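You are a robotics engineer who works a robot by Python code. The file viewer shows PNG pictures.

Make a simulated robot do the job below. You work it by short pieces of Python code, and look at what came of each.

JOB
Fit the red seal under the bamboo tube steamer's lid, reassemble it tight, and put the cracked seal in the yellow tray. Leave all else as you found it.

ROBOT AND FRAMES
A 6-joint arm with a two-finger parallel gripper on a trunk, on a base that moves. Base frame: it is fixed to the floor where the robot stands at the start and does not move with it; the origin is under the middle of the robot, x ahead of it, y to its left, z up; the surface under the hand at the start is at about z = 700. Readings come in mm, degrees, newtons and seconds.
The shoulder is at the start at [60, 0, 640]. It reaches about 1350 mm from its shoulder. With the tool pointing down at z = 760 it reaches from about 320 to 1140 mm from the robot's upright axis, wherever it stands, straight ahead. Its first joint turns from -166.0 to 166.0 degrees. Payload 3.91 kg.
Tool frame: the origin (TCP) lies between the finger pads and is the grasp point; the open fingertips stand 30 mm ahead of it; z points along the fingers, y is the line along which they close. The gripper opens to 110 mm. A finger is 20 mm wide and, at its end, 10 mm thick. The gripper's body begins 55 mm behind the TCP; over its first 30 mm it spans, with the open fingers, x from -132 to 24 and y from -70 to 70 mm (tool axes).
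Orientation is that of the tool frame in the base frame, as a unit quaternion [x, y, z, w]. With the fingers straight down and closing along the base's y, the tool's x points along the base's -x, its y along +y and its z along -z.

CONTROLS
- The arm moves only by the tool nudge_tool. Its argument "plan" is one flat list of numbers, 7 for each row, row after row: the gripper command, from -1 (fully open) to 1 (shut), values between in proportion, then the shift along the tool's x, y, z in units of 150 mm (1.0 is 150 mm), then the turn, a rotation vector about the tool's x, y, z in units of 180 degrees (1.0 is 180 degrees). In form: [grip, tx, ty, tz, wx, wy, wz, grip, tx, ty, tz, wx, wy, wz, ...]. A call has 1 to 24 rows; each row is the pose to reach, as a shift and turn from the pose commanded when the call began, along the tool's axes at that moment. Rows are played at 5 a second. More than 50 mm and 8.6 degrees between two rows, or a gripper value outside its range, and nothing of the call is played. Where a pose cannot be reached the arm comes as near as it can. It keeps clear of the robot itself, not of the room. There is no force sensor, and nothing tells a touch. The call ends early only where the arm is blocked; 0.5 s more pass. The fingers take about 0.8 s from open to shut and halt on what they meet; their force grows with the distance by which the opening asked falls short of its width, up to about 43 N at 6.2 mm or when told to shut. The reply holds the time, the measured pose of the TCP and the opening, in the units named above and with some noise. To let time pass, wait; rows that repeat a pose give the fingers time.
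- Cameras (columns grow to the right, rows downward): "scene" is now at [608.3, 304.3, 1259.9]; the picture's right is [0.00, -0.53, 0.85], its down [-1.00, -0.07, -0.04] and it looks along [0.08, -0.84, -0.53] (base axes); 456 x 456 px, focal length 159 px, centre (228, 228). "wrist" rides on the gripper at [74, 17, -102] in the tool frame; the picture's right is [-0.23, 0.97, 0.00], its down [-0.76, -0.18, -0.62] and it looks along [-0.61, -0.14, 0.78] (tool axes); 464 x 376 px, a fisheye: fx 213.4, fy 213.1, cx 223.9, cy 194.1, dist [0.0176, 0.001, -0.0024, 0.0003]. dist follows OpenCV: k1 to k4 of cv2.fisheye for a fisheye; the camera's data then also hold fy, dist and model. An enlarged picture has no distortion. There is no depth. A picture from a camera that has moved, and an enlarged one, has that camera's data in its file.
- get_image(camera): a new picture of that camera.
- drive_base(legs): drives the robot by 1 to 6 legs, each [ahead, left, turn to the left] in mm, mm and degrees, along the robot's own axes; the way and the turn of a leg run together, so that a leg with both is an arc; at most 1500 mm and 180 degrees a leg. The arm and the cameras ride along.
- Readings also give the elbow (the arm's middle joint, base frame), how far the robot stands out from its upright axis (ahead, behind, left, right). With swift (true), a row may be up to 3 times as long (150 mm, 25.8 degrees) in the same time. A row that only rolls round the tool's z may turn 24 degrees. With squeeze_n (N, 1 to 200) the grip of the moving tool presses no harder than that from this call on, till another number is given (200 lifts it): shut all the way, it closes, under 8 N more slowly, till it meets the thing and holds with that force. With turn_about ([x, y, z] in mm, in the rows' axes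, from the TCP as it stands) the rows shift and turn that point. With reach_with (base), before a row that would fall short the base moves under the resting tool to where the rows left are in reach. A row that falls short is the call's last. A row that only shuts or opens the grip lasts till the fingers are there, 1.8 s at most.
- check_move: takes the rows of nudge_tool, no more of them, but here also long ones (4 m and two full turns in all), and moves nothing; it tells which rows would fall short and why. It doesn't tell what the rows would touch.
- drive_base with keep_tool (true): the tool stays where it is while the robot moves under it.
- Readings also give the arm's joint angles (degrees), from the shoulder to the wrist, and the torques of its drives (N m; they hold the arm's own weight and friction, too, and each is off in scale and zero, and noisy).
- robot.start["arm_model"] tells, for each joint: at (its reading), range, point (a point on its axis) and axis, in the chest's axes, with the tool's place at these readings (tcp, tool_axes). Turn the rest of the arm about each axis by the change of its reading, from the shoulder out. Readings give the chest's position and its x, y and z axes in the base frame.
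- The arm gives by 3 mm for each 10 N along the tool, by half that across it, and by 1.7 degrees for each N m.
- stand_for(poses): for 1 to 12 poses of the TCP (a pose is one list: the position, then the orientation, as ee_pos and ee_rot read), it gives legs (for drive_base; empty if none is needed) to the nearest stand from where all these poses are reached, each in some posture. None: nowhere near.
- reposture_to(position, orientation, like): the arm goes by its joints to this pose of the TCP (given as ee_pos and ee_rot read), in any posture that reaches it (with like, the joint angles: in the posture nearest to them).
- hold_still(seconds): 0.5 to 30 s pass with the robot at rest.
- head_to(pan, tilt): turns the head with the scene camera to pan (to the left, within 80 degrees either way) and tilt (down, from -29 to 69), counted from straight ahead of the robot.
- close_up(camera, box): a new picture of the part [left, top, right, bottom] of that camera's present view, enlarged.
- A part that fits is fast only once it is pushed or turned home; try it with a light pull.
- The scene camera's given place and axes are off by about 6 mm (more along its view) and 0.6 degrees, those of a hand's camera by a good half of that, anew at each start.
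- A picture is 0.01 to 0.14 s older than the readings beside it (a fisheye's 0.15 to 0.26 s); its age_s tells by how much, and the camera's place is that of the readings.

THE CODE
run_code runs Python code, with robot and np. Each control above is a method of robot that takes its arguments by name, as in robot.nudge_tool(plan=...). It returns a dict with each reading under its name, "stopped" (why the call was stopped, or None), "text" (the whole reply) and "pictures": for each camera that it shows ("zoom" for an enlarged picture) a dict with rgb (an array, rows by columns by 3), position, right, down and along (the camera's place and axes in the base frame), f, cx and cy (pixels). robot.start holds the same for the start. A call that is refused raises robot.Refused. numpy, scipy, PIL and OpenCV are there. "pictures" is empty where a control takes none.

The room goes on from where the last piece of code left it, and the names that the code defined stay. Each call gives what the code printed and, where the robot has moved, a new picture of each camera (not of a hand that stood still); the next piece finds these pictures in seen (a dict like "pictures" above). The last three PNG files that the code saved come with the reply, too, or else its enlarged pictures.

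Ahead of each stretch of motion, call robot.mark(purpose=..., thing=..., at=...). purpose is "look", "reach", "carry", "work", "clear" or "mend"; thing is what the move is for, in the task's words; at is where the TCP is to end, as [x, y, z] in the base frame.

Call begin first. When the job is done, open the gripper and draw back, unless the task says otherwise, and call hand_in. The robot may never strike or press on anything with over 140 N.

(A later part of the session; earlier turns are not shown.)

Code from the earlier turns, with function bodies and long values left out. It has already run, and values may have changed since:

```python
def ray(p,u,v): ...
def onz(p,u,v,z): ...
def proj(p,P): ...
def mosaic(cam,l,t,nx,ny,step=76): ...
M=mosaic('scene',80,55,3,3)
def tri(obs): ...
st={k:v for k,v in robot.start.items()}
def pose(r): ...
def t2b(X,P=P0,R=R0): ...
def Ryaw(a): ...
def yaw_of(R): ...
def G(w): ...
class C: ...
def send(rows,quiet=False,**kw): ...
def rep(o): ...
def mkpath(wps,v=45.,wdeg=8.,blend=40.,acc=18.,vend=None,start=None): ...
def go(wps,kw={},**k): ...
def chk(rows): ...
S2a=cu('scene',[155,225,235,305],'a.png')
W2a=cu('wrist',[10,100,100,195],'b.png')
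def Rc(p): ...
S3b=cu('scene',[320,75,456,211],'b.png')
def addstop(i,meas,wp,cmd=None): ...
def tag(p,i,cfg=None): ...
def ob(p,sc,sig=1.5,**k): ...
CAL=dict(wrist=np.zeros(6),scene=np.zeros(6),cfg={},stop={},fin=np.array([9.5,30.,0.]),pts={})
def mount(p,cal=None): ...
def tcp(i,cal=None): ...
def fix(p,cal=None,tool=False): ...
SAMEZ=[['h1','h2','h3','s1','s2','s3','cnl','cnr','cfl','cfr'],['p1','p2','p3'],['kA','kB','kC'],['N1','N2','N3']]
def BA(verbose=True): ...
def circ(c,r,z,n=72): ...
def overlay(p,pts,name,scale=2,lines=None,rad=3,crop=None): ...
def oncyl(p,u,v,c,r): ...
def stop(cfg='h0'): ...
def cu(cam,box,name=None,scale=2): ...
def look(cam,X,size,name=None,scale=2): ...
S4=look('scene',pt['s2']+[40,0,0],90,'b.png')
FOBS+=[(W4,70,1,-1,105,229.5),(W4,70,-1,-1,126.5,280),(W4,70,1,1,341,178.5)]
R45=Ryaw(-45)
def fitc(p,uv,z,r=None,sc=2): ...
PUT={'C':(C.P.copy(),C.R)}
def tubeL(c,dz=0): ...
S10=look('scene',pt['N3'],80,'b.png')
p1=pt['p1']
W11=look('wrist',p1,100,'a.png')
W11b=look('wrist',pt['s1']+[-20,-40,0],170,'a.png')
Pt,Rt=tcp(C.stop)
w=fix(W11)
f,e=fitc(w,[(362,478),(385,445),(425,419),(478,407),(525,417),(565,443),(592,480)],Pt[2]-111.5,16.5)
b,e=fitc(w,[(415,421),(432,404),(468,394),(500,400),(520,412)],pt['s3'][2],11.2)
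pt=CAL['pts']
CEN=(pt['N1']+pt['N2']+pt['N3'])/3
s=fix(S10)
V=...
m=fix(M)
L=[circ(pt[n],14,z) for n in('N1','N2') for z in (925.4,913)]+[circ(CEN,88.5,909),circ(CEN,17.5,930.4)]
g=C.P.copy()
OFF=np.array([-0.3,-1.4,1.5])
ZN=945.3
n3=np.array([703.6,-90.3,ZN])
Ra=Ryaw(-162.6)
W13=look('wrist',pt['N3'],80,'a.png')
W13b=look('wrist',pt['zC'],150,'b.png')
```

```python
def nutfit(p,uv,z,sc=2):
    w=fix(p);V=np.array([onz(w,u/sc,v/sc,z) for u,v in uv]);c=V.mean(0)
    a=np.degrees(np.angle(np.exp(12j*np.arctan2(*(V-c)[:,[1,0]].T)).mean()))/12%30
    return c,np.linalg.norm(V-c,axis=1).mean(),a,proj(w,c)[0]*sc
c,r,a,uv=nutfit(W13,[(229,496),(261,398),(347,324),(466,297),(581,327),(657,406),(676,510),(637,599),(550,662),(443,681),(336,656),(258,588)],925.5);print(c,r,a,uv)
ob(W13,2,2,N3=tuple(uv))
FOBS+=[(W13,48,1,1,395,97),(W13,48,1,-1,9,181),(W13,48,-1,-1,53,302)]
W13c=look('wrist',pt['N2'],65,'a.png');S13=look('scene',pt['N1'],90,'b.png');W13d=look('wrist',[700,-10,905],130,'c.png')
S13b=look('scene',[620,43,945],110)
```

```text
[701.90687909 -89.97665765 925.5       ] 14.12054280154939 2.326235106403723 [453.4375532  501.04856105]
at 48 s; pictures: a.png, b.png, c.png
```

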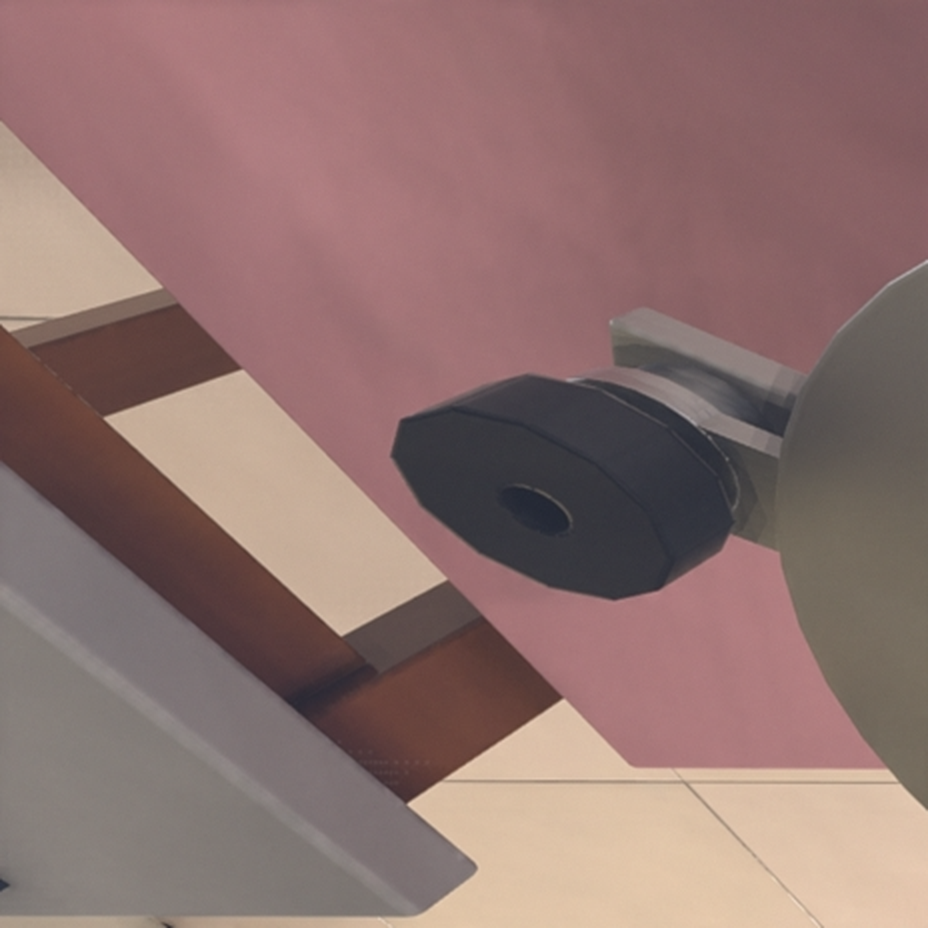

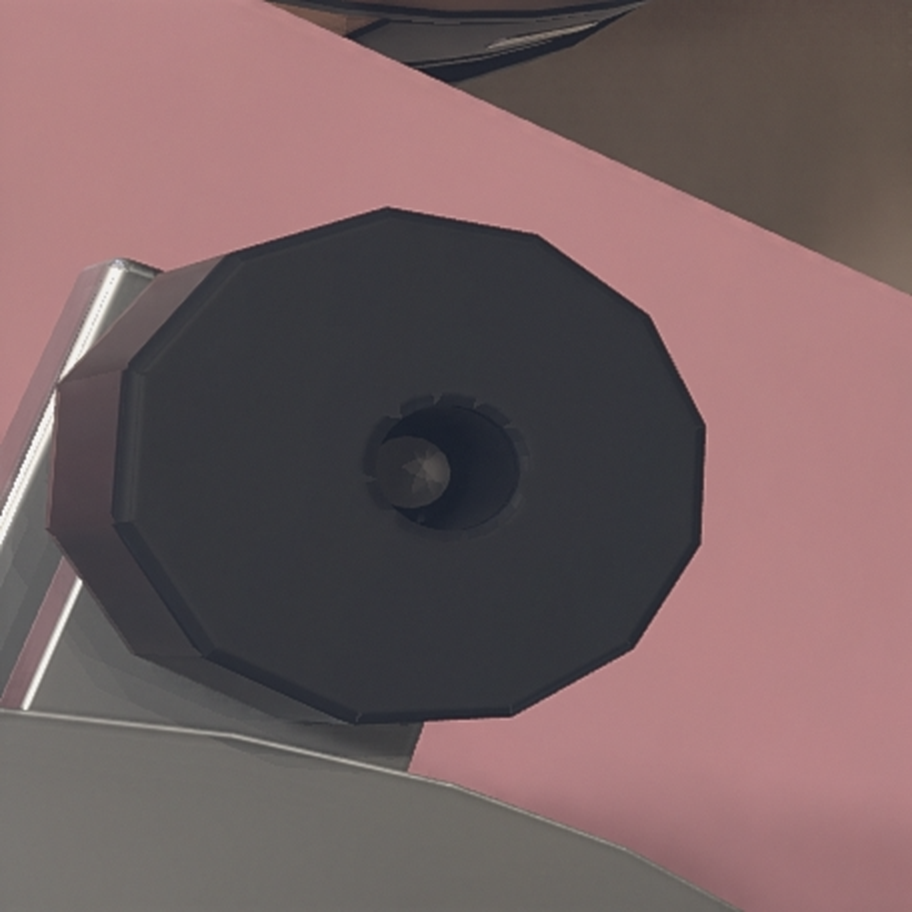

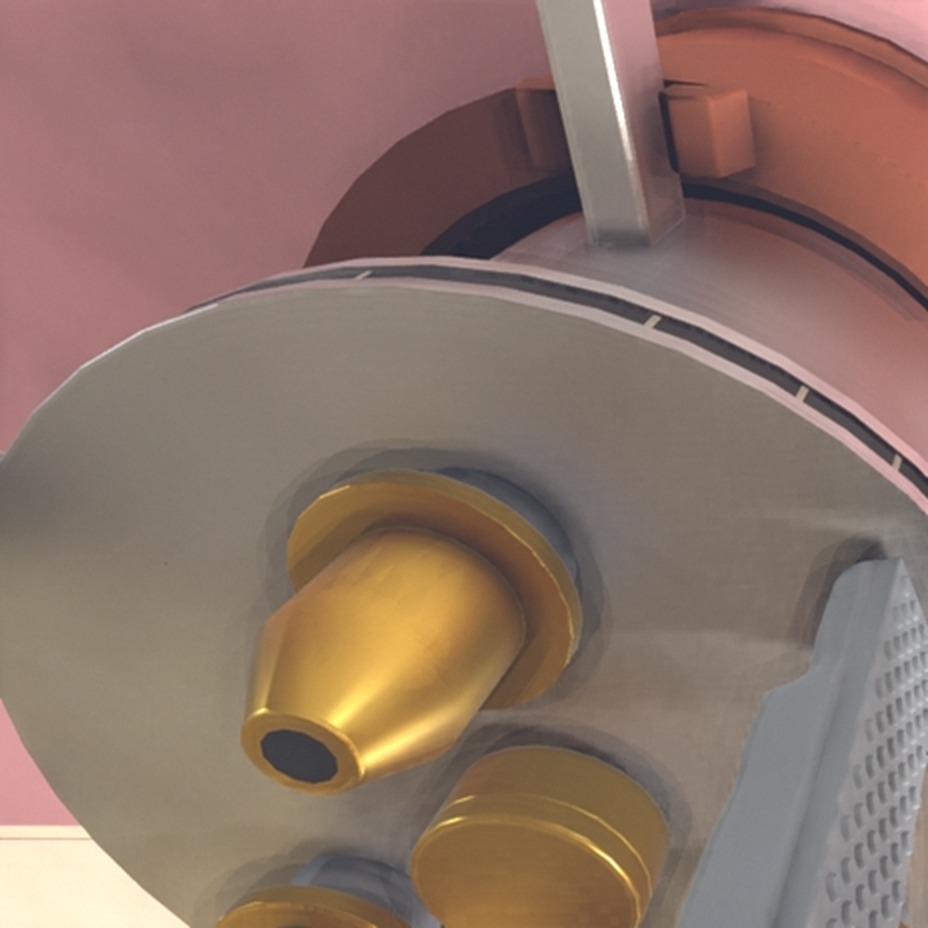

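```python
ob(W13c,2,3,N2=(535,510));ob(W13d,2,zB=(300,756));ob(W13b,2,zB=(97,28),zA=(22,369));ob(W13b,2,3,cap=(309,154))
c1,r,a1,uv=nutfit(S13,[(113,524),(123,370),(236,252),(387,207),(540,234),(651,314),(706,425),(701,544),(635,650),(513,717),(357,722),(206,657)],925.5);print(c1,r,a1,uv)
ob(S13,2,3,N1=tuple(uv))
SAMEZ.append(['zA','zB','zC'])
BA();pt=CAL['pts'];Pt,Rt=tcp(C.stop);print(Pt)
print(nutfit(W13,[(229,496),(261,398),(347,324),(466,297),(581,327),(657,406),(676,510),(637,599),(550,662),(443,681),(336,656),(258,588)],pt['N3'][2]))
```

```text
[545.29414821  -5.692437   925.5       ] 13.96086453590391 2.3165285483156306 [451.33779711 467.69743117]
code10:71: RuntimeWarning: invalid value encountered in sqrt
  sd=un(np.sqrt(np.diag(np.linalg.inv(s.jac.T@s.jac))))
cost 726.494020383599 n 412 wrist [-2.32 -0.15 -4.33 -0.08  0.58  0.11] sd [ nan 0.    nan 0.06 0.03 0.07] 
scene [ 2.73 -0.77  8.05 -0.34  0.2   0.08] fin [ 9.8  29.66  0.5 ]
N1 [544.6  -5.7 925.5] [0.3 0.3 0.5]
N2 [696.5  90.1 925.5] [0.4 0.3 0.5]
N3 [703.7 -90.3 925.5] [0.3 0.2 0.5]
cap [647.9  -2.  930.6] [0.5 0.3 1.1]
cfl [ 701.5 -365.9  715.8] [0.4 0.5 0.6]
cfr [ 714.  -565.2  715.9] [0.5 0.9 0.7]
cnl [ 483.1 -379.8  715.7] [0.5 0.5 0.6]
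cnr [ 495.3 -578.9  715.8] [0.5 0.7 0.7]
h1 [ 514.  -407.6  715.9] [0.5 0.5 0.7]
h2 [ 518.4 -477.5  715.9] [0.5 0.5 0.6]
h3 [ 522.8 -547.4  715.8] [0.5 0.7 0.7]
kA [ 620.3   42.7 1085.9] [0.3 0.4 0.4]
kB [7.0000e+02 5.0000e-01 1.0857e+03] [0.5 0.4 0.5]
kC [ 624.   -48.2 1085.8] [0.4 0.5 0.5]
p1 [ 673.7 -397.4  731.9] [0.4 0.6 0.8]
p2 [ 678.1 -467.1  731.9] [0.5 0.6 0.7]
p3 [ 682.4 -536.4  731.9] [0.5 1.  0.8]
s1 [ 593.8 -402.8  715.9] [0.4 0.5 0.7]
s2 [ 598.2 -472.8  715.9] [0.4 0.5 0.7]
s3 [ 602.6 -542.6  715.9] [0.5 0.7 0.7]
zB [ 781.6  -79.3 1051.9] [nan  0. nan]
zC [624.5 -48.6 957.5] [0.3 0.6 1.3]
stop 0 [ 0.24 -0.23 -0.04  0.    0.02 -0.02] true-cmd [ 0.5 -0.3  0.3] [-0.03 -0.01 -0.03]
stop 1 [ 0.1  -0.07  0.19 -0.01 -0.1   0.04] true-cmd [-0.7 -1.4  1.6] [ 0.14 -0.18 -0.06]
stop 2 [-0.23  0.52 -0.08  0.03  0.05 -0.04] true-cmd [-0.4 -1.7  1.6] [ 0.14  0.06 -0.05]
stop 4 [ 0.25  0.09 -0.42  0.01 -0.04  0.  ] true-cmd [ 1.5 -2.5  1. ] [ 0.24 -0.15  0.13]
stop 6 [ 0.26  0.43  0.23 -0.    0.03 -0.02] true-cmd [-1.  -1.6  1.7] [ 0.09 -0.01 -0.18]
stop 7 [ 0.18  0.12  0.5   0.01  0.02 -0.01] true-cmd [ 0.4 -2.8  2.1] [-0.12 -0.02 -0.13]
stop 8 [-0.57 -0.23 -0.04 -0.    0.03  0.03] true-cmd [-0.1  0.1  1.2] [-0.08 -0.07  0.11]
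stop 9 [-0.28 -0.65 -0.33 -0.04 -0.   -0.  ] true-cmd [ 0.5 -1.2 -0.6] [ 0.02 -0.17  0.08]
stop 11 [0. 0. 0. 0. 0. 0.] true-cmd [-0.7  0.8  2.8] [-0.26 -0.03  0.12]
big wrist 11 N3 [  3.7 -11.8]
big wrist 11 N2 [ 2.1 -3.4]
big wrist 11 cap [-0.1 -4. ]
big scene 11 N1 [ 1.5 -4.1]
finger res [-0.2 -0.1  0.1 -0.5 -0.2 -0.1 -0.3 -0.4 -0.1 -0.4 -0.   1.7 -0.4  0.4
  0.4 -1.3  0.3 -0.3  0.4 -0.1 -0.6  0.3 -1.9  0.5  0.2 -0.9  1.  -0.3]
[703.23836878 -88.12266106 946.64442805]
(array([701.91762416, -89.97522238, 925.51704915]), np.float64(14.118638749041951), np.float64(2.3262351064037516), array([453.4375532 , 501.04856105]))
at 48 s; pictures: none, as the robot has not moved
```

```python
CAL['pts']['zB']=np.array([700,0.,957.5]);CAL['pts']['zA']=np.array([620,43.,957.5])
BA();pt=CAL['pts'];Pt,Rt=tcp(C.stop);print(Pt)
print(nutfit(W13,[(229,496),(261,398),(347,324),(466,297),(581,327),(657,406),(676,510),(637,599),(550,662),(443,681),(336,656),(258,588)],pt['N3'][2]))
```

```text
cost 74.77092464786587 n 412 wrist [-2.39 -0.37 -4.9  -0.17  0.58  0.16] sd [0.24 0.44 0.76 0.1  0.07 0.07] 
scene [ 3.71 -0.69  7.5  -0.35  0.13  0.09] fin [ 9.82 29.76  0.78]
N1 [544.7  -5.6 926.1] [0.4 0.3 0.9]
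N2 [696.4  90.  926.4] [0.4 0.4 0.9]
N3 [703.4 -90.  926.9] [0.4 0.4 0.8]
cap [647.5  -2.1 932.3] [0.4 0.4 1. ]
cfl [ 701.5 -365.8  716.2] [0.5 0.5 1. ]
cfr [ 713.8 -565.   716.3] [0.6 1.  1. ]
cnl [ 483.  -379.5  716. ] [0.5 0.5 1. ]
cnr [ 495.1 -578.5  716.2] [0.6 0.8 1. ]
h1 [ 514.  -407.3  716.3] [0.5 0.6 1. ]
h2 [ 518.3 -477.2  716.3] [0.5 0.6 1. ]
h3 [ 522.7 -547.1  716.3] [0.5 0.7 1. ]
kA [ 620.2   42.5 1086.6] [0.4 0.4 0.8]
kB [7.0000e+02 2.0000e-01 1.0865e+03] [0.5 0.5 0.9]
kC [ 623.8  -48.4 1086.6] [0.4 0.6 0.9]
p1 [ 673.7 -397.3  732.4] [0.5 0.6 1.1]
p2 [ 678.  -466.9  732.3] [0.5 0.6 1.1]
p3 [ 682.3 -536.2  732.4] [0.6 1.  1.1]
s1 [ 593.7 -402.6  716.4] [0.5 0.5 1. ]
s2 [ 598.1 -472.6  716.3] [0.5 0.6 1. ]
s3 [ 602.5 -542.4  716.3] [0.5 0.7 1. ]
zB [698.    1.9 957.7] [1.3 1.3 1.5]
zC [624.4 -48.7 957.7] [0.4 0.6 1.5]
stop 0 [ 0.06 -0.28 -0.23 -0.01  0.01 -0.  ] true-cmd [ 0.3 -0.3  0.1] [-0.04 -0.02 -0.02]
stop 1 [ 0.04 -0.09  0.23 -0.01 -0.11  0.04] true-cmd [-0.7 -1.4  1.7] [ 0.14 -0.2  -0.06]
stop 2 [ 0.04  0.46  0.02  0.06  0.07 -0.06] true-cmd [-0.2 -1.8  1.7] [ 0.17  0.07 -0.07]
stop 4 [ 0.17  0.14 -0.33  0.01 -0.03 -0.01] true-cmd [ 1.4 -2.5  1.1] [ 0.25 -0.15  0.12]
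stop 6 [ 0.42  0.32  0.3  -0.    0.03 -0.01] true-cmd [-0.8 -1.7  1.8] [ 0.09 -0.01 -0.17]
stop 7 [ 0.13  0.15  0.58  0.01  0.02 -0.01] true-cmd [ 0.4 -2.8  2.2] [-0.12 -0.02 -0.13]
stop 8 [-0.59  0.06  0.38  0.    0.03  0.03] true-cmd [-0.1  0.3  1.6] [-0.08 -0.07  0.11]
stop 9 [-0.28 -0.66 -0.29 -0.03 -0.   -0.01] true-cmd [ 0.5 -1.2 -0.5] [ 0.03 -0.17  0.07]
stop 11 [-0.02 -0.16 -0.67  0.02  0.05 -0.  ] true-cmd [-0.7  0.6  2.2] [-0.25  0.02  0.12]
finger res [-0.1  0.   0.1 -0.5  0.  -0.1 -0.2 -0.5 -0.2 -0.2 -0.2  1.8  0.1  0.4
  0.8 -1.4  0.2 -0.2  0.3 -0.1 -0.4  0.3 -1.2  0.4 -0.2 -0.6  0.6 -0.2]
[703.21350149 -88.28150871 945.97092652]
(array([703.23615079, -89.90935954, 926.89156485]), np.float64(13.947111940561529), np.float64(2.2859668287739736), array([453.43959413, 501.0730628 ]))
at 48 s; pictures: none, as the robot has not moved
```

```python
def turnrows(a,b,dz=0.,w=0,vmax=22.,acc=8.,P=None,vend=None):
    P=C.P.copy() if P is None else P;D=abs(b-a);s=np.linspace(0,D,600)
    v=np.minimum(vmax,np.minimum(np.sqrt((acc*.5)**2+2*acc*s),np.sqrt((vend or acc*.4)**2+2*acc*(D-s))))
    T=np.concatenate([[0],np.cumsum(np.diff(s)/((v[1:]+v[:-1])/2))]);m=int(np.ceil(T[-1]))
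    f=np.interp(np.linspace(0,T[-1],m+1)[1:],T,s)/D
    return [(P+[0,0,dz*x],Ryaw(a+(b-a)*x),w) for x in f]
robot.mark(purpose='work',thing='lid nut',at=[703.3,-89.9,948])
g=C.P+[0,-1.4,0]
o=send([(g,Ra,32),(g,Ra,0)])
stop();W14=look('wrist',pt['N3'],80,'a.png')
rows=turnrows(-162.6,152.4,2.0);print(len(rows))
try: o=send(rows)
except robot.Refused as e: print('refused',e)
stop();W15=look('wrist',pt['N3'],80,'b.png');print(tcp(C.stop)[0])
```

```text
t 48.8 pos [702.8 -89.7 945.8] err [-1.1  0.6  2. ] rot err [-0.23 -0.03  0.09] yaw -162.5 w 26.0 q [7.9, 5.3, 0.0, 97.0, -0.2, 77.4, 154.6] tq [1.88, -28.21, -2.07, -21.72, -0.55, -0.06, 0.41]
17
t 52.8 pos [703.  -89.8 947.4] err [-0.9  0.5  1.6] rot err [-0.22  0.05  0.06] yaw 152.5 w 26.0 q [8.0, 5.4, 0.0, 96.9, -0.2, 77.5, -160.3] tq [2.42, -29.19, -2.57, -23.25, -0.83, -0.37, 0.33]
[703.2009929  -90.19128912 947.03741421]
at 53 s; pictures: scene, wrist, a.png, b.png
```

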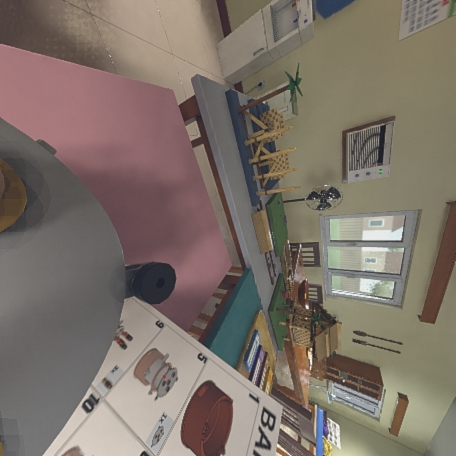

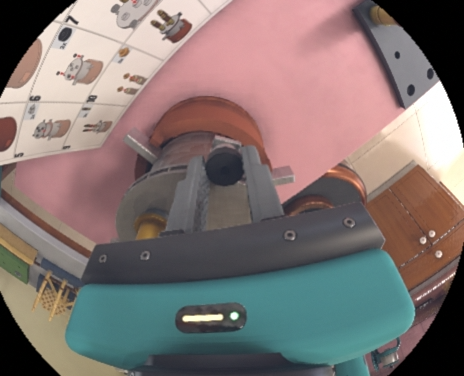

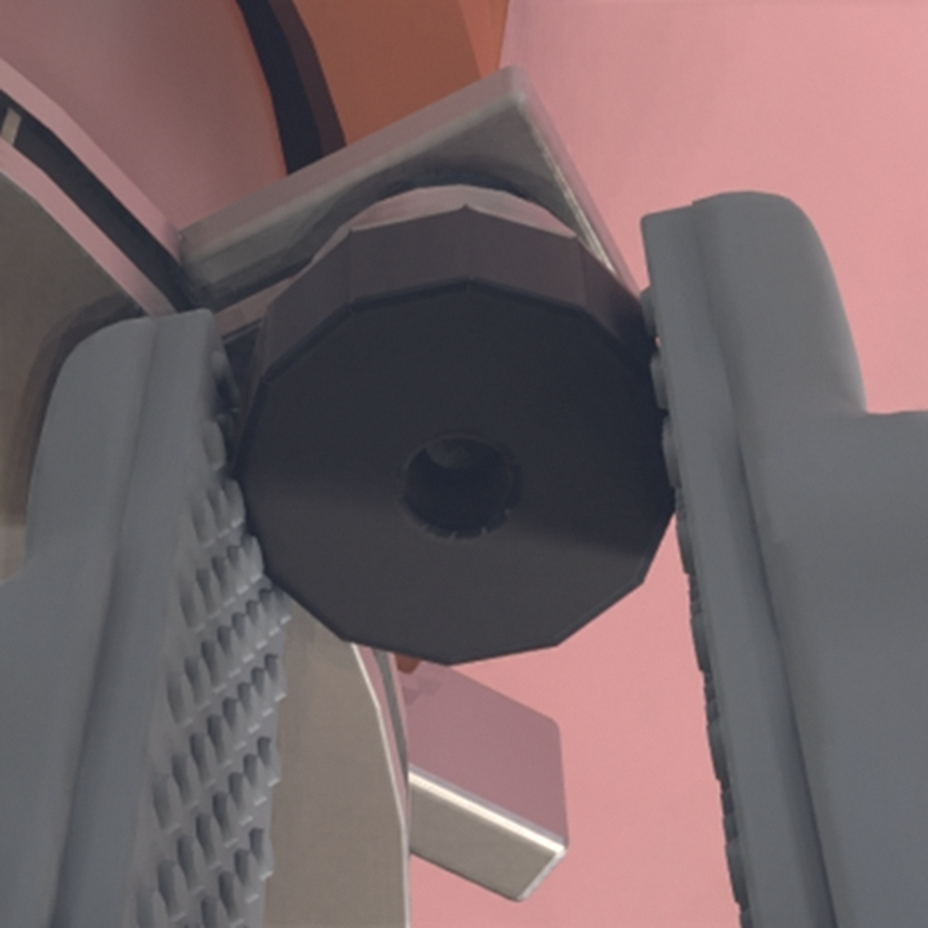

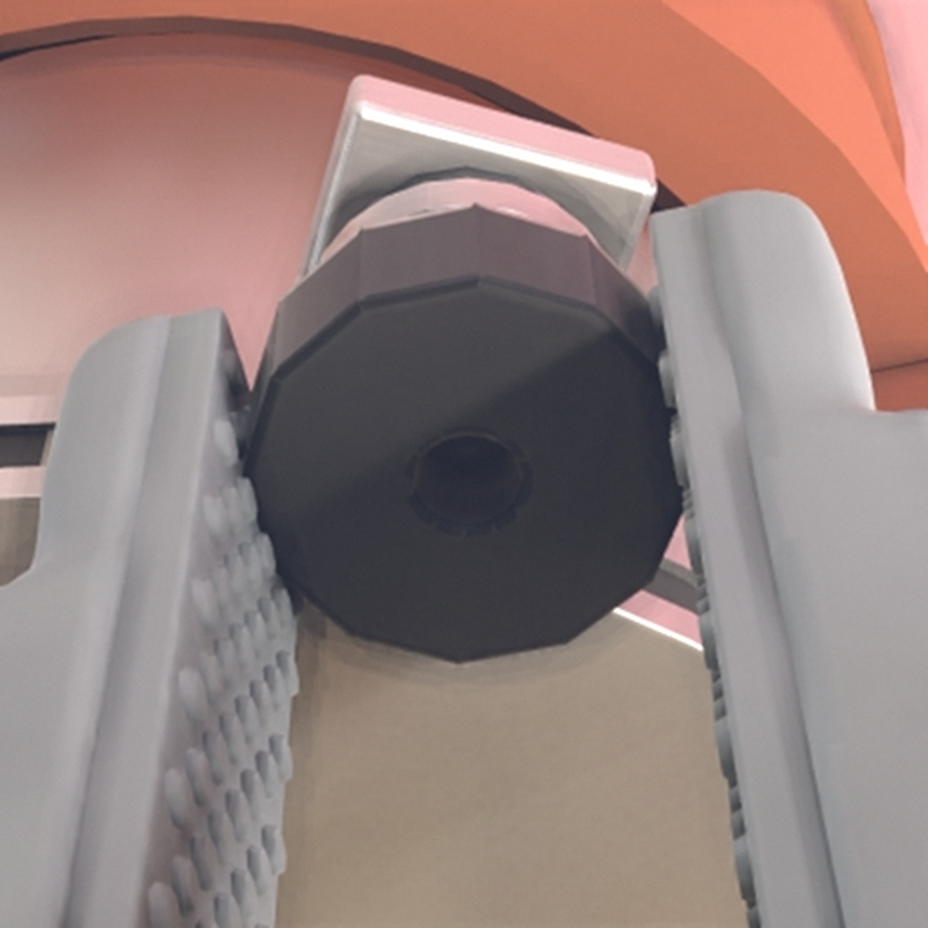

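```python
g=C.P.copy()
o=send([(g+[0,0,2],C.R,0),(g+[0,0,3.5],C.R,0)])
stop();W16=look('wrist',pt['N3'],80,'b.png');print(tcp(C.stop)[0])
```

```text
t 53.3 pos [703.  -89.8 947.4] err [-0.9  0.5 -1.9] rot err [-0.22  0.05  0.06] yaw 152.5 w 26.0 q [8.0, 5.3, 0.0, 96.9, -0.2, 77.6, -160.4] tq [3.5, -34.23, -2.65, -27.23, -0.85, -0.72, 0.28]
[703.24816794 -90.1187464  947.05398514]
at 53 s; pictures: scene, wrist, b.png
```

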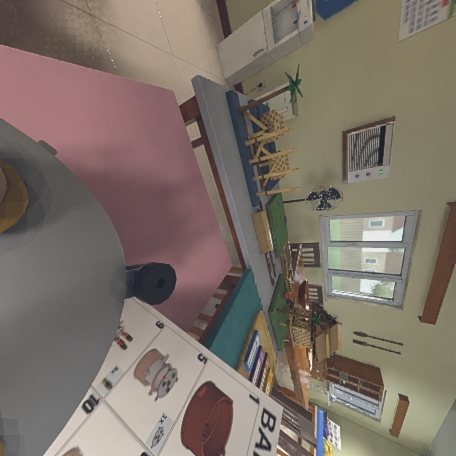

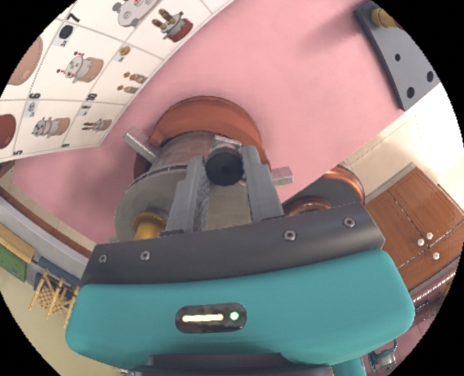

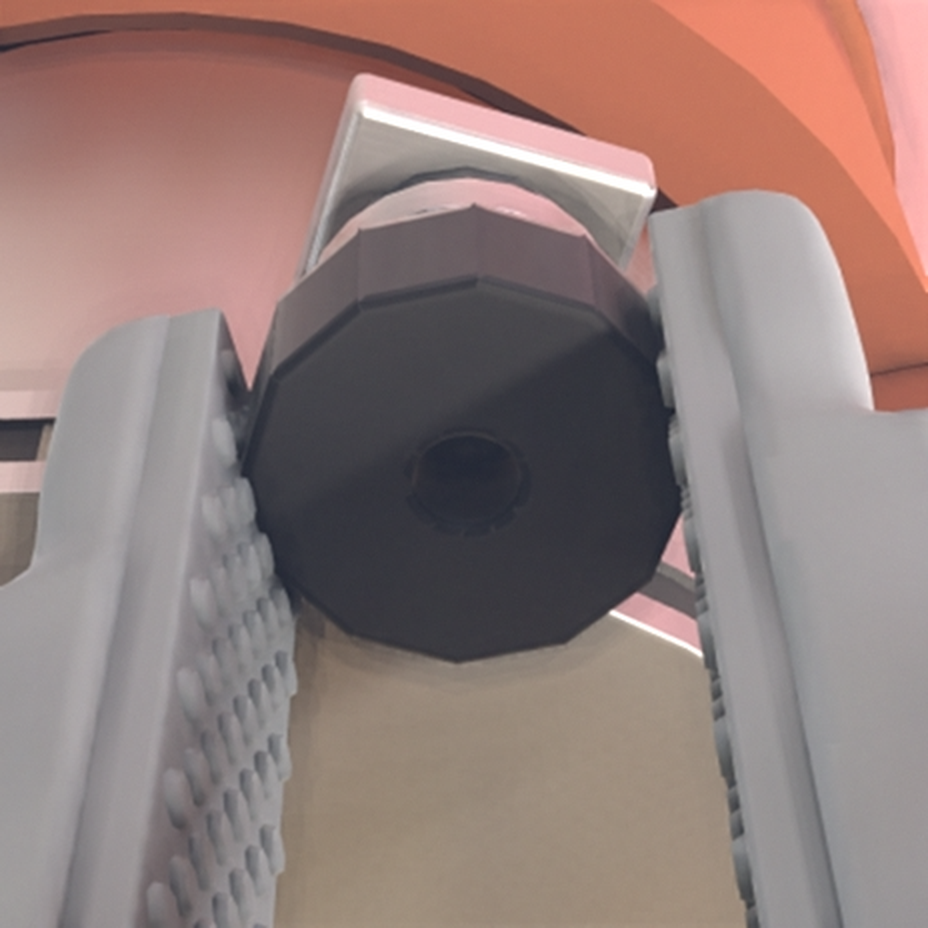

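```python
def rewind(a,b,dz,wo=38):
    P=C.P.copy();rows=[(P+[0,0,dz],Ryaw(a),wo)]+turnrows(a,b,0,wo,vmax=23.5,acc=11,P=P+[0,0,dz])
    rows+=[(P+[0,0,dz],Ryaw(b),0)]
    return send(rows)
o=rewind(152.4,-147.6,-4.0)
o=send(turnrows(-147.6,156,4.0))
stop();W17=look('wrist',pt['N3'],80,'b.png');print(tcp(C.stop)[0])
```

```text
t 57.4 pos [702.7 -91.3 947.4] err [-1.2 -1.   2.1] rot err [-0.08 -0.14 -0.24] yaw -147.8 w 26.0 q [8.1, 5.3, 0.0, 96.9, -0.1, 77.5, 139.8] tq [2.65, -28.98, -2.44, -22.61, -0.87, -0.74, 0.34]
t 61.2 pos [703.1 -90.3 948.4] err [-0.8  0.  -0.9] rot err [-0.11  0.02  0.1 ] yaw 156.1 w 26.0 q [8.0, 5.3, 0.0, 96.8, -0.2, 77.8, -164.2] tq [3.79, -33.61, -2.86, -26.29, -0.79, -0.56, 0.37]
[702.8711132  -90.32346985 948.68617662]
at 61 s; pictures: scene, wrist, b.png
```

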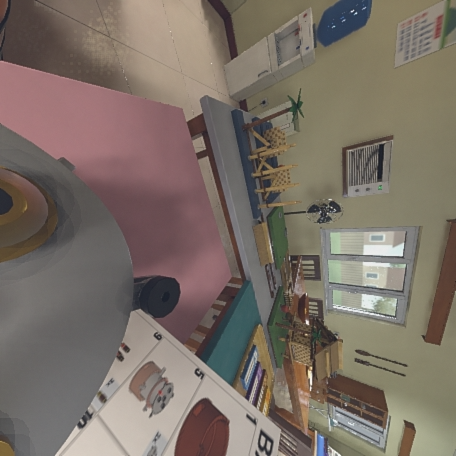

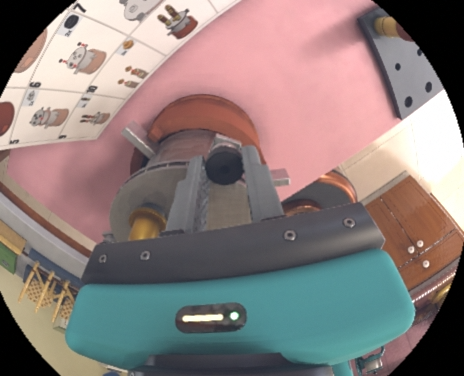

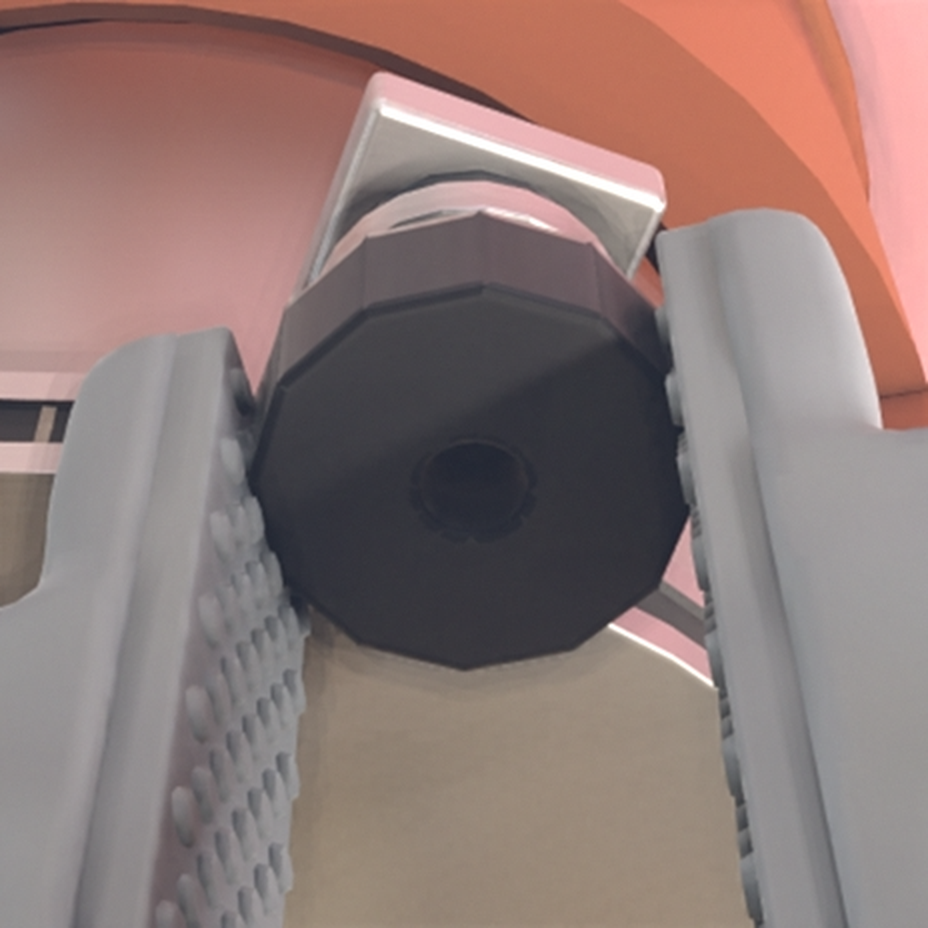

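```python
tot=619
o=rewind(156,-144,-2.8)
o=send(turnrows(-144,156,4.0));tot+=300
stop();W18=look('wrist',pt['N3'],80,'b.png');print(tcp(C.stop)[0],tot)
```

```text
t 65.3 pos [703.2 -90.6 948.4] err [-0.7 -0.3  1.9] rot err [ 0.11  0.04 -0.11] yaw -144.1 w 26.0 q [8.1, 5.4, 0.0, 96.8, 0.1, 77.6, 136.0] tq [0.53, -29.01, -2.12, -22.95, -0.21, -0.45, 0.41]
t 69.1 pos [703.3 -90.7 948.6] err [-0.6 -0.4 -1.9] rot err [ 0.2  -0.16  0.46] yaw 156.5 w 26.0 q [8.2, 5.2, 0.0, 96.8, 0.3, 77.6, -164.6] tq [3.11, -33.81, -2.06, -27.56, -0.84, -0.49, 0.32]
[702.85426188 -89.58558719 948.84097691] 919
at 69 s; pictures: scene, wrist, b.png
```

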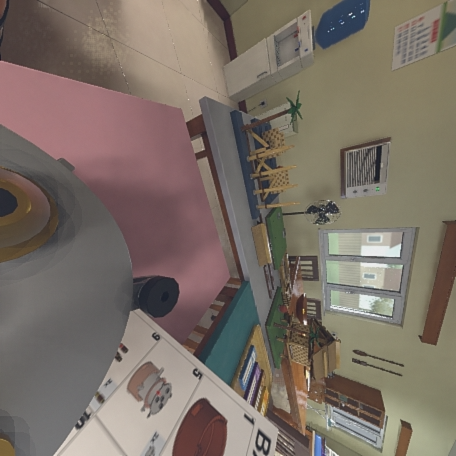

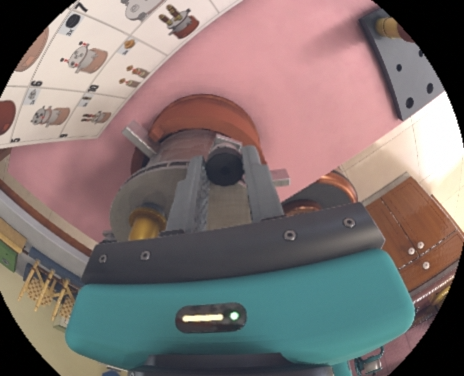

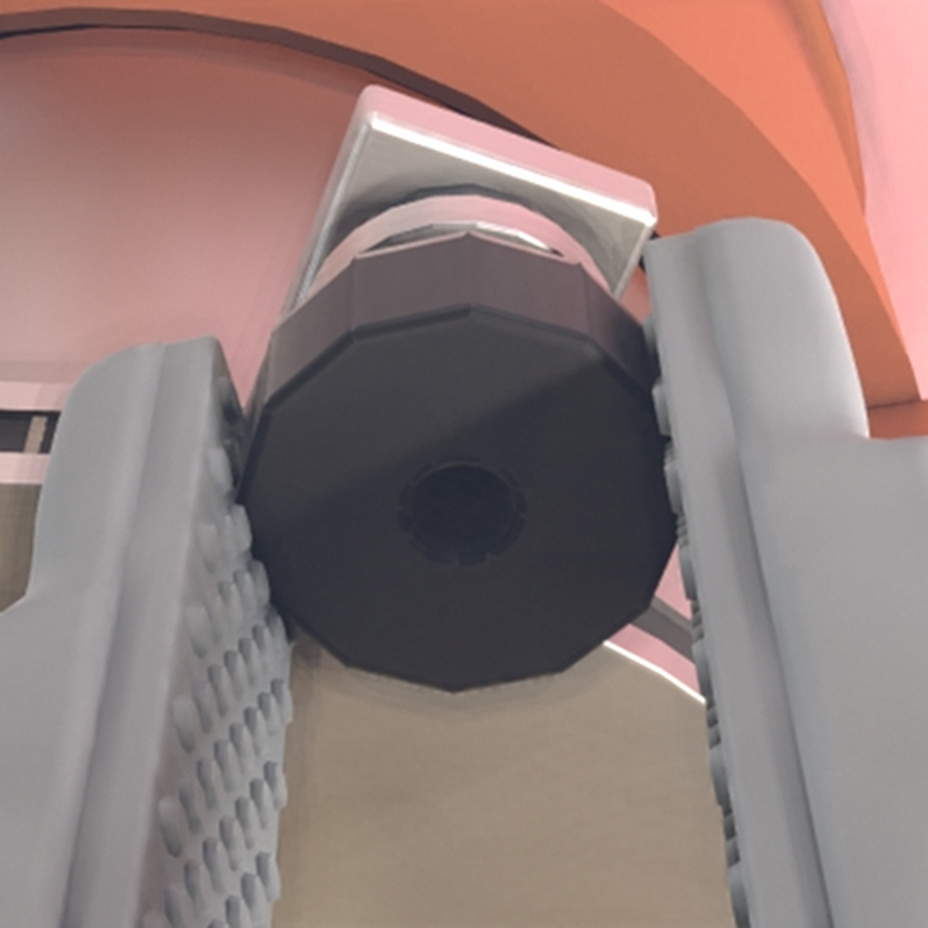

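```python
def isfree(o): return o['joint torques'][3]>-24.3 and o['ee_pos'][2]-C.P[2]>-0.2
o=rewind(156,-144,-3.8)
o=send(turnrows(-144,156,4.0));tot+=300
if not isfree(o):
    o=rewind(156,-144,-3.2)
    o=send(turnrows(-144,156,4.0));tot+=300
stop();W19=look('wrist',pt['N3'],80,'b.png');print(tcp(C.stop)[0],tot,isfree(o))
```

```text
t 73.2 pos [703.1 -90.3 947.9] err [-0.8  0.   1.2] rot err [-0.07  0.22 -0.11] yaw -144.1 w 26.0 q [8.0, 5.4, 0.0, 96.7, -0.1, 77.8, 136.1] tq [1.65, -29.9, -2.47, -21.99, -0.75, -0.37, 0.33]
t 77.0 pos [703.3 -90.4 949.6] err [-0.6 -0.1 -1.1] rot err [ 0.11 -0.02  0.1 ] yaw 156.1 w 26.0 q [8.1, 5.3, 0.0, 96.7, 0.0, 77.9, -164.2] tq [3.16, -32.81, -2.04, -25.32, -0.76, -0.65, 0.43]
t 81.0 pos [703.4 -90.6 950.7] err [-0.5 -0.3  3.2] rot err [-0.33 -0.11 -0.11] yaw -144.1 w 26.0 q [8.0, 5.3, 0.0, 96.7, -0.3, 77.6, 136.2] tq [2.8, -27.66, -2.23, -21.48, -0.71, -0.52, 0.34]
t 84.8 pos [703.6 -91.2 952.9] err [-0.3 -0.9  1.4] rot err [0.14 0.09 0.1 ] yaw 156.1 w 26.0 q [8.1, 5.3, 0.0, 96.3, 0.1, 78.3, -164.3] tq [1.42, -29.88, -1.99, -21.59, -0.1, -0.2, 0.45]
[703.59362733 -91.2536457  952.97122792] 1519 True
at 85 s; pictures: scene, wrist, b.png
```

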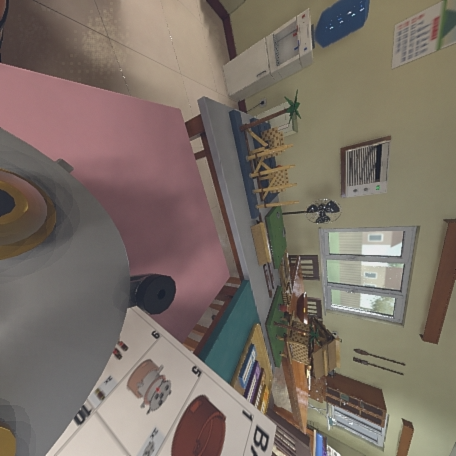

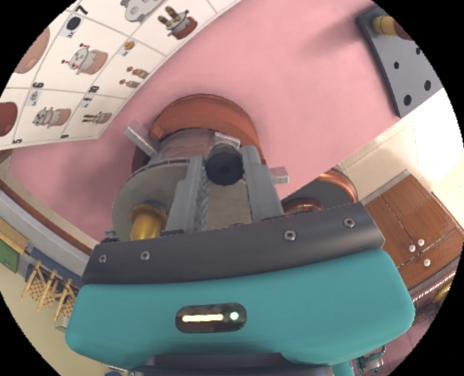

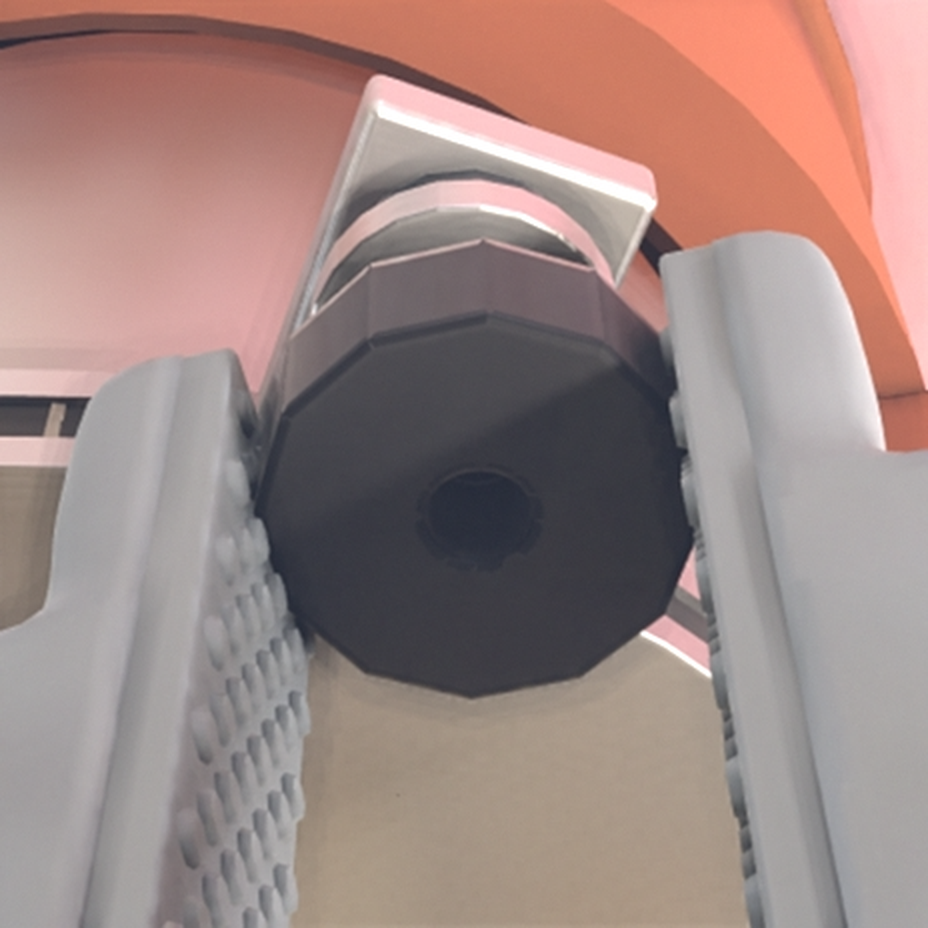

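```python
def nut3d(p,uv,sc=2,r=13.95):
    best=None
    z0=tcp(p['stop'])[0][2]-20
    for _ in range(4):
        c,rr,a,_uv=nutfit(p,uv,z0,sc);cz=fix(p)['position'][2];z0=cz-(cz-z0)*r/rr
    P,R=tcp(p['stop']);return c.round(2),R.inv().apply(c-P).round(2),round(a,1)
print(nut3d(W19,[(255,508),(285,416),(370,339),(486,312),(601,339),(678,419),(698,524),(666,614),(581,676),(473,699),(364,673),(286,604)]))
print(nut3d(W13,[(229,496),(261,398),(347,324),(466,297),(581,327),(657,406),(676,510),(637,599),(550,662),(443,681),(336,656),(258,588)]))
def zbelow(s,u,v,X,sc=2):
    d=ray(s,u/sc,v/sc);t=(X[:2]-s['position'][:2])@d[:2]/(d[:2]@d[:2]);return (s['position']+t*d).round(1)
print(zbelow(fix(S2a),117,808,pt['cnl']),zbelow(fix(S2a),98,173,pt['cfl']),zbelow(fix(S4),78,273,pt['cfl']),zbelow(fix(W2a),601,287,pt['cnl']),zbelow(fix(S3b),31,717,pt['cnl']))
w=dict(st['pictures']['wrist']);w.update(cam='wrist',stop=0);w=fix(w)
print('table corners',[onz(w,u/2,v/2,699).round() for u,v in[(477,92),(553,419),(400,447)]])
```

```text
(array([703.97, -91.43, 933.51]), array([ 0.45,  0.02, 19.46]), np.float64(21.6))
(array([703.22, -89.91, 926.87]), array([-0.45,  1.48, 19.11]), np.float64(2.3))
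[ 483.2 -379.6  699.1] [ 701.5 -365.8  699.2] [ 701.3 -365.8  699.2] [ 483.9 -379.5  698.6] [ 483.1 -379.5  699.1]
table corners [array([413., 442., 699.]), array([991., 478., 699.]), array([996., 173., 699.])]
at 85 s; pictures: none, as the robot has not moved
```

```python
NS={'N3':np.array([520,230.]),'N2':np.array([518,285.]),'N1':np.array([516,340.])}
R20=Ryaw(20);OFF=np.array([-0.5,-0.5,1.8])
robot.mark(purpose='carry',thing='lid nut',at=[520,230,734])
g=C.P.copy();d=np.array([*NS['N3'],734.])-OFF
o=go([(g+[0,0,22],C.R,0,14),(g+[0,0,90],Ryaw(145),0),([545,200,1010],Ryaw(55)),(d+[0,0,70],R20),(d+[0,0,14],R20,None,25),(d,R20,None,7)],blend=45)
stop();W20=look('wrist',[*NS['N3'],712],80,'a.png');print(tcp(C.stop)[0])
S20=look('scene',[648,0,880],200,'b.png')
```

```text
25 rows
t 91.3 pos [520.5 229.8 733.6] err [ 0.  -0.7  1.4] rot err [-0.25  0.07 -0.08] yaw 19.9 w 26.0 q [-26.5, 0.1, 0.0, 126.9, -0.2, 52.9, 6.7] tq [1.05, -21.45, -2.64, -18.56, -0.17, -0.36, 0.29]
[520.0618163  228.84815424 733.42319365]
at 91 s; pictures: scene, wrist, a.png, b.png
```

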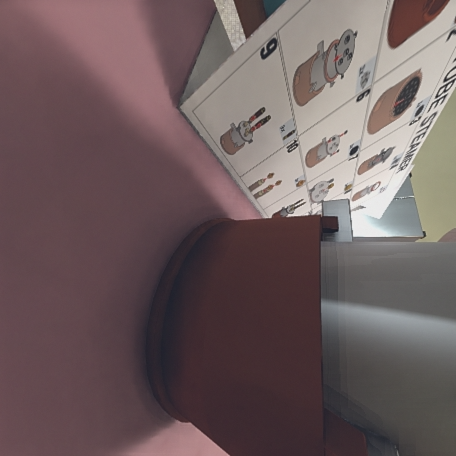

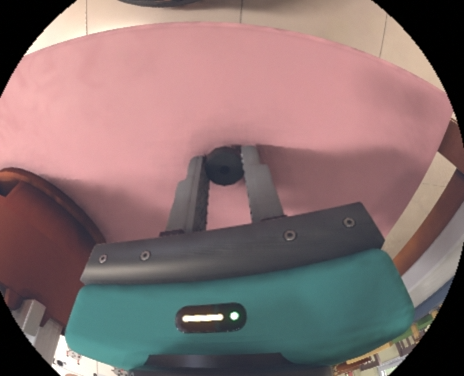

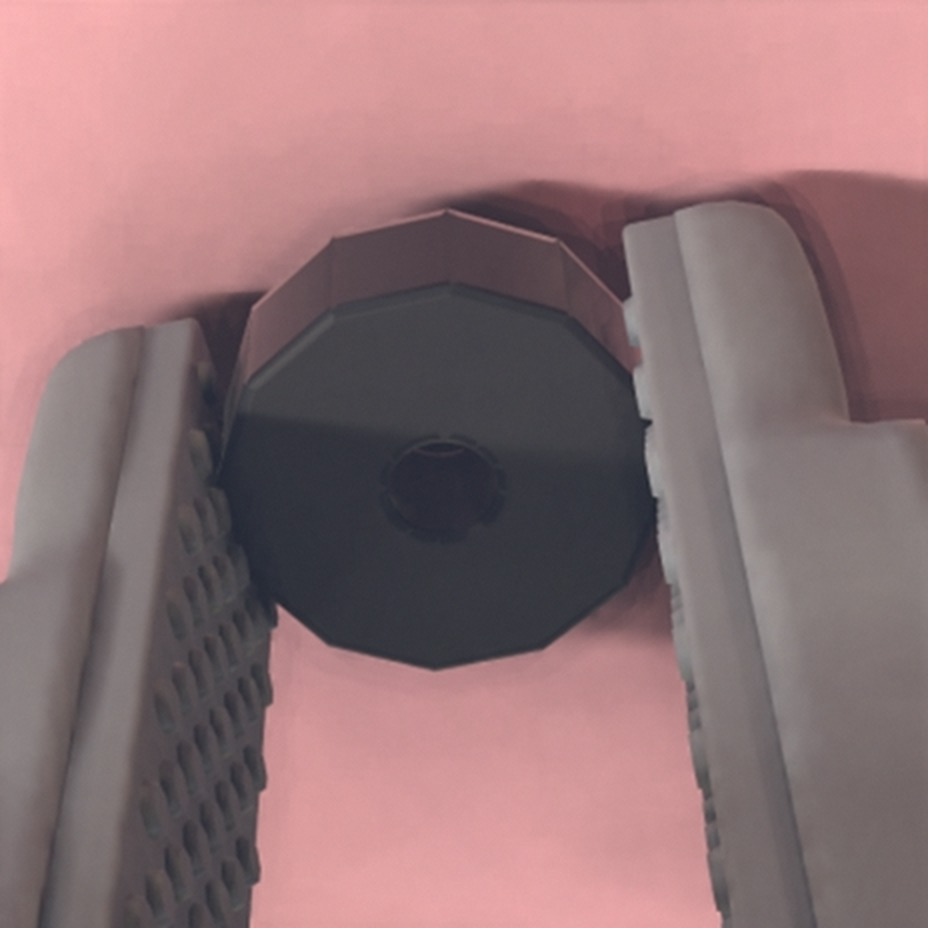

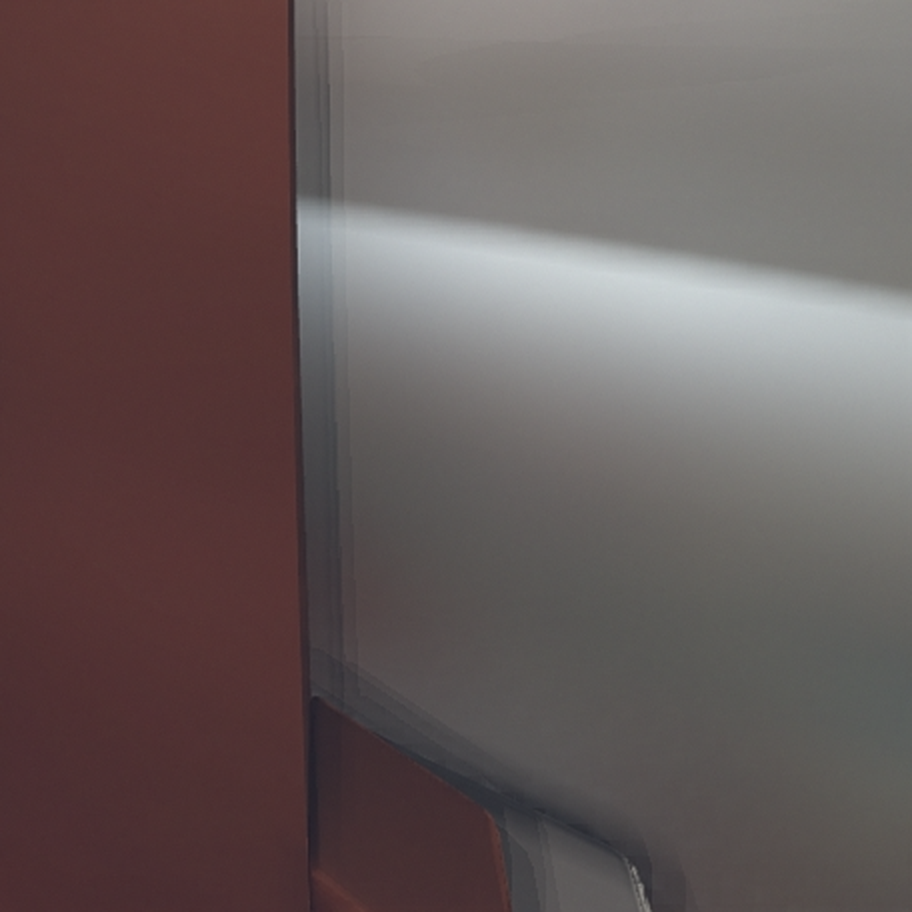

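```python
robot.mark(purpose='clear',thing='lid nut',at=[520,230,800])
g=C.P+[0,0,-1.0]
send([(g,R20,0),(g,R20,44)],quiet=True);PUT['N3']=(C.P.copy(),C.R)
stop();W21=look('wrist',[*NS['N3'],712],80,'b.png')
n2=np.array([696.4,90.0,945.8]);Rb=Ryaw(-158);OFF=np.array([-0.5,-0.5,1.8])
robot.mark(purpose='reach',thing='lid nut',at=n2.tolist())
o=go([(g+[0,0,70],Ryaw(12),46),([560,215,1000],Ryaw(-50),48),(n2+[0,0,65]-OFF,Ryaw(-150),48),(n2+[0,0,30]-OFF,Rb,48),(n2-OFF,Rb,48,18)],blend=40,wdeg=8.4)
stop();W22=look('wrist',pt['N2'],80,'a.png');print(tcp(C.stop)[0])
```

```text
25 rows
t 98.4 pos [697.9  87.9 945.6] err [ 1.  -2.6  1.6] rot err [0.11 0.02 0.01] yaw -158.0 w 47.7 q [-7.8, 4.7, 0.0, 97.7, 0.1, 77.4, 165.8] tq [0.6, -28.23, -2.7, -20.94, -0.23, -0.16, 0.33]
[697.45237987  88.22374687 946.53815091]
at 98 s; pictures: scene, wrist, b.png, a.png
```

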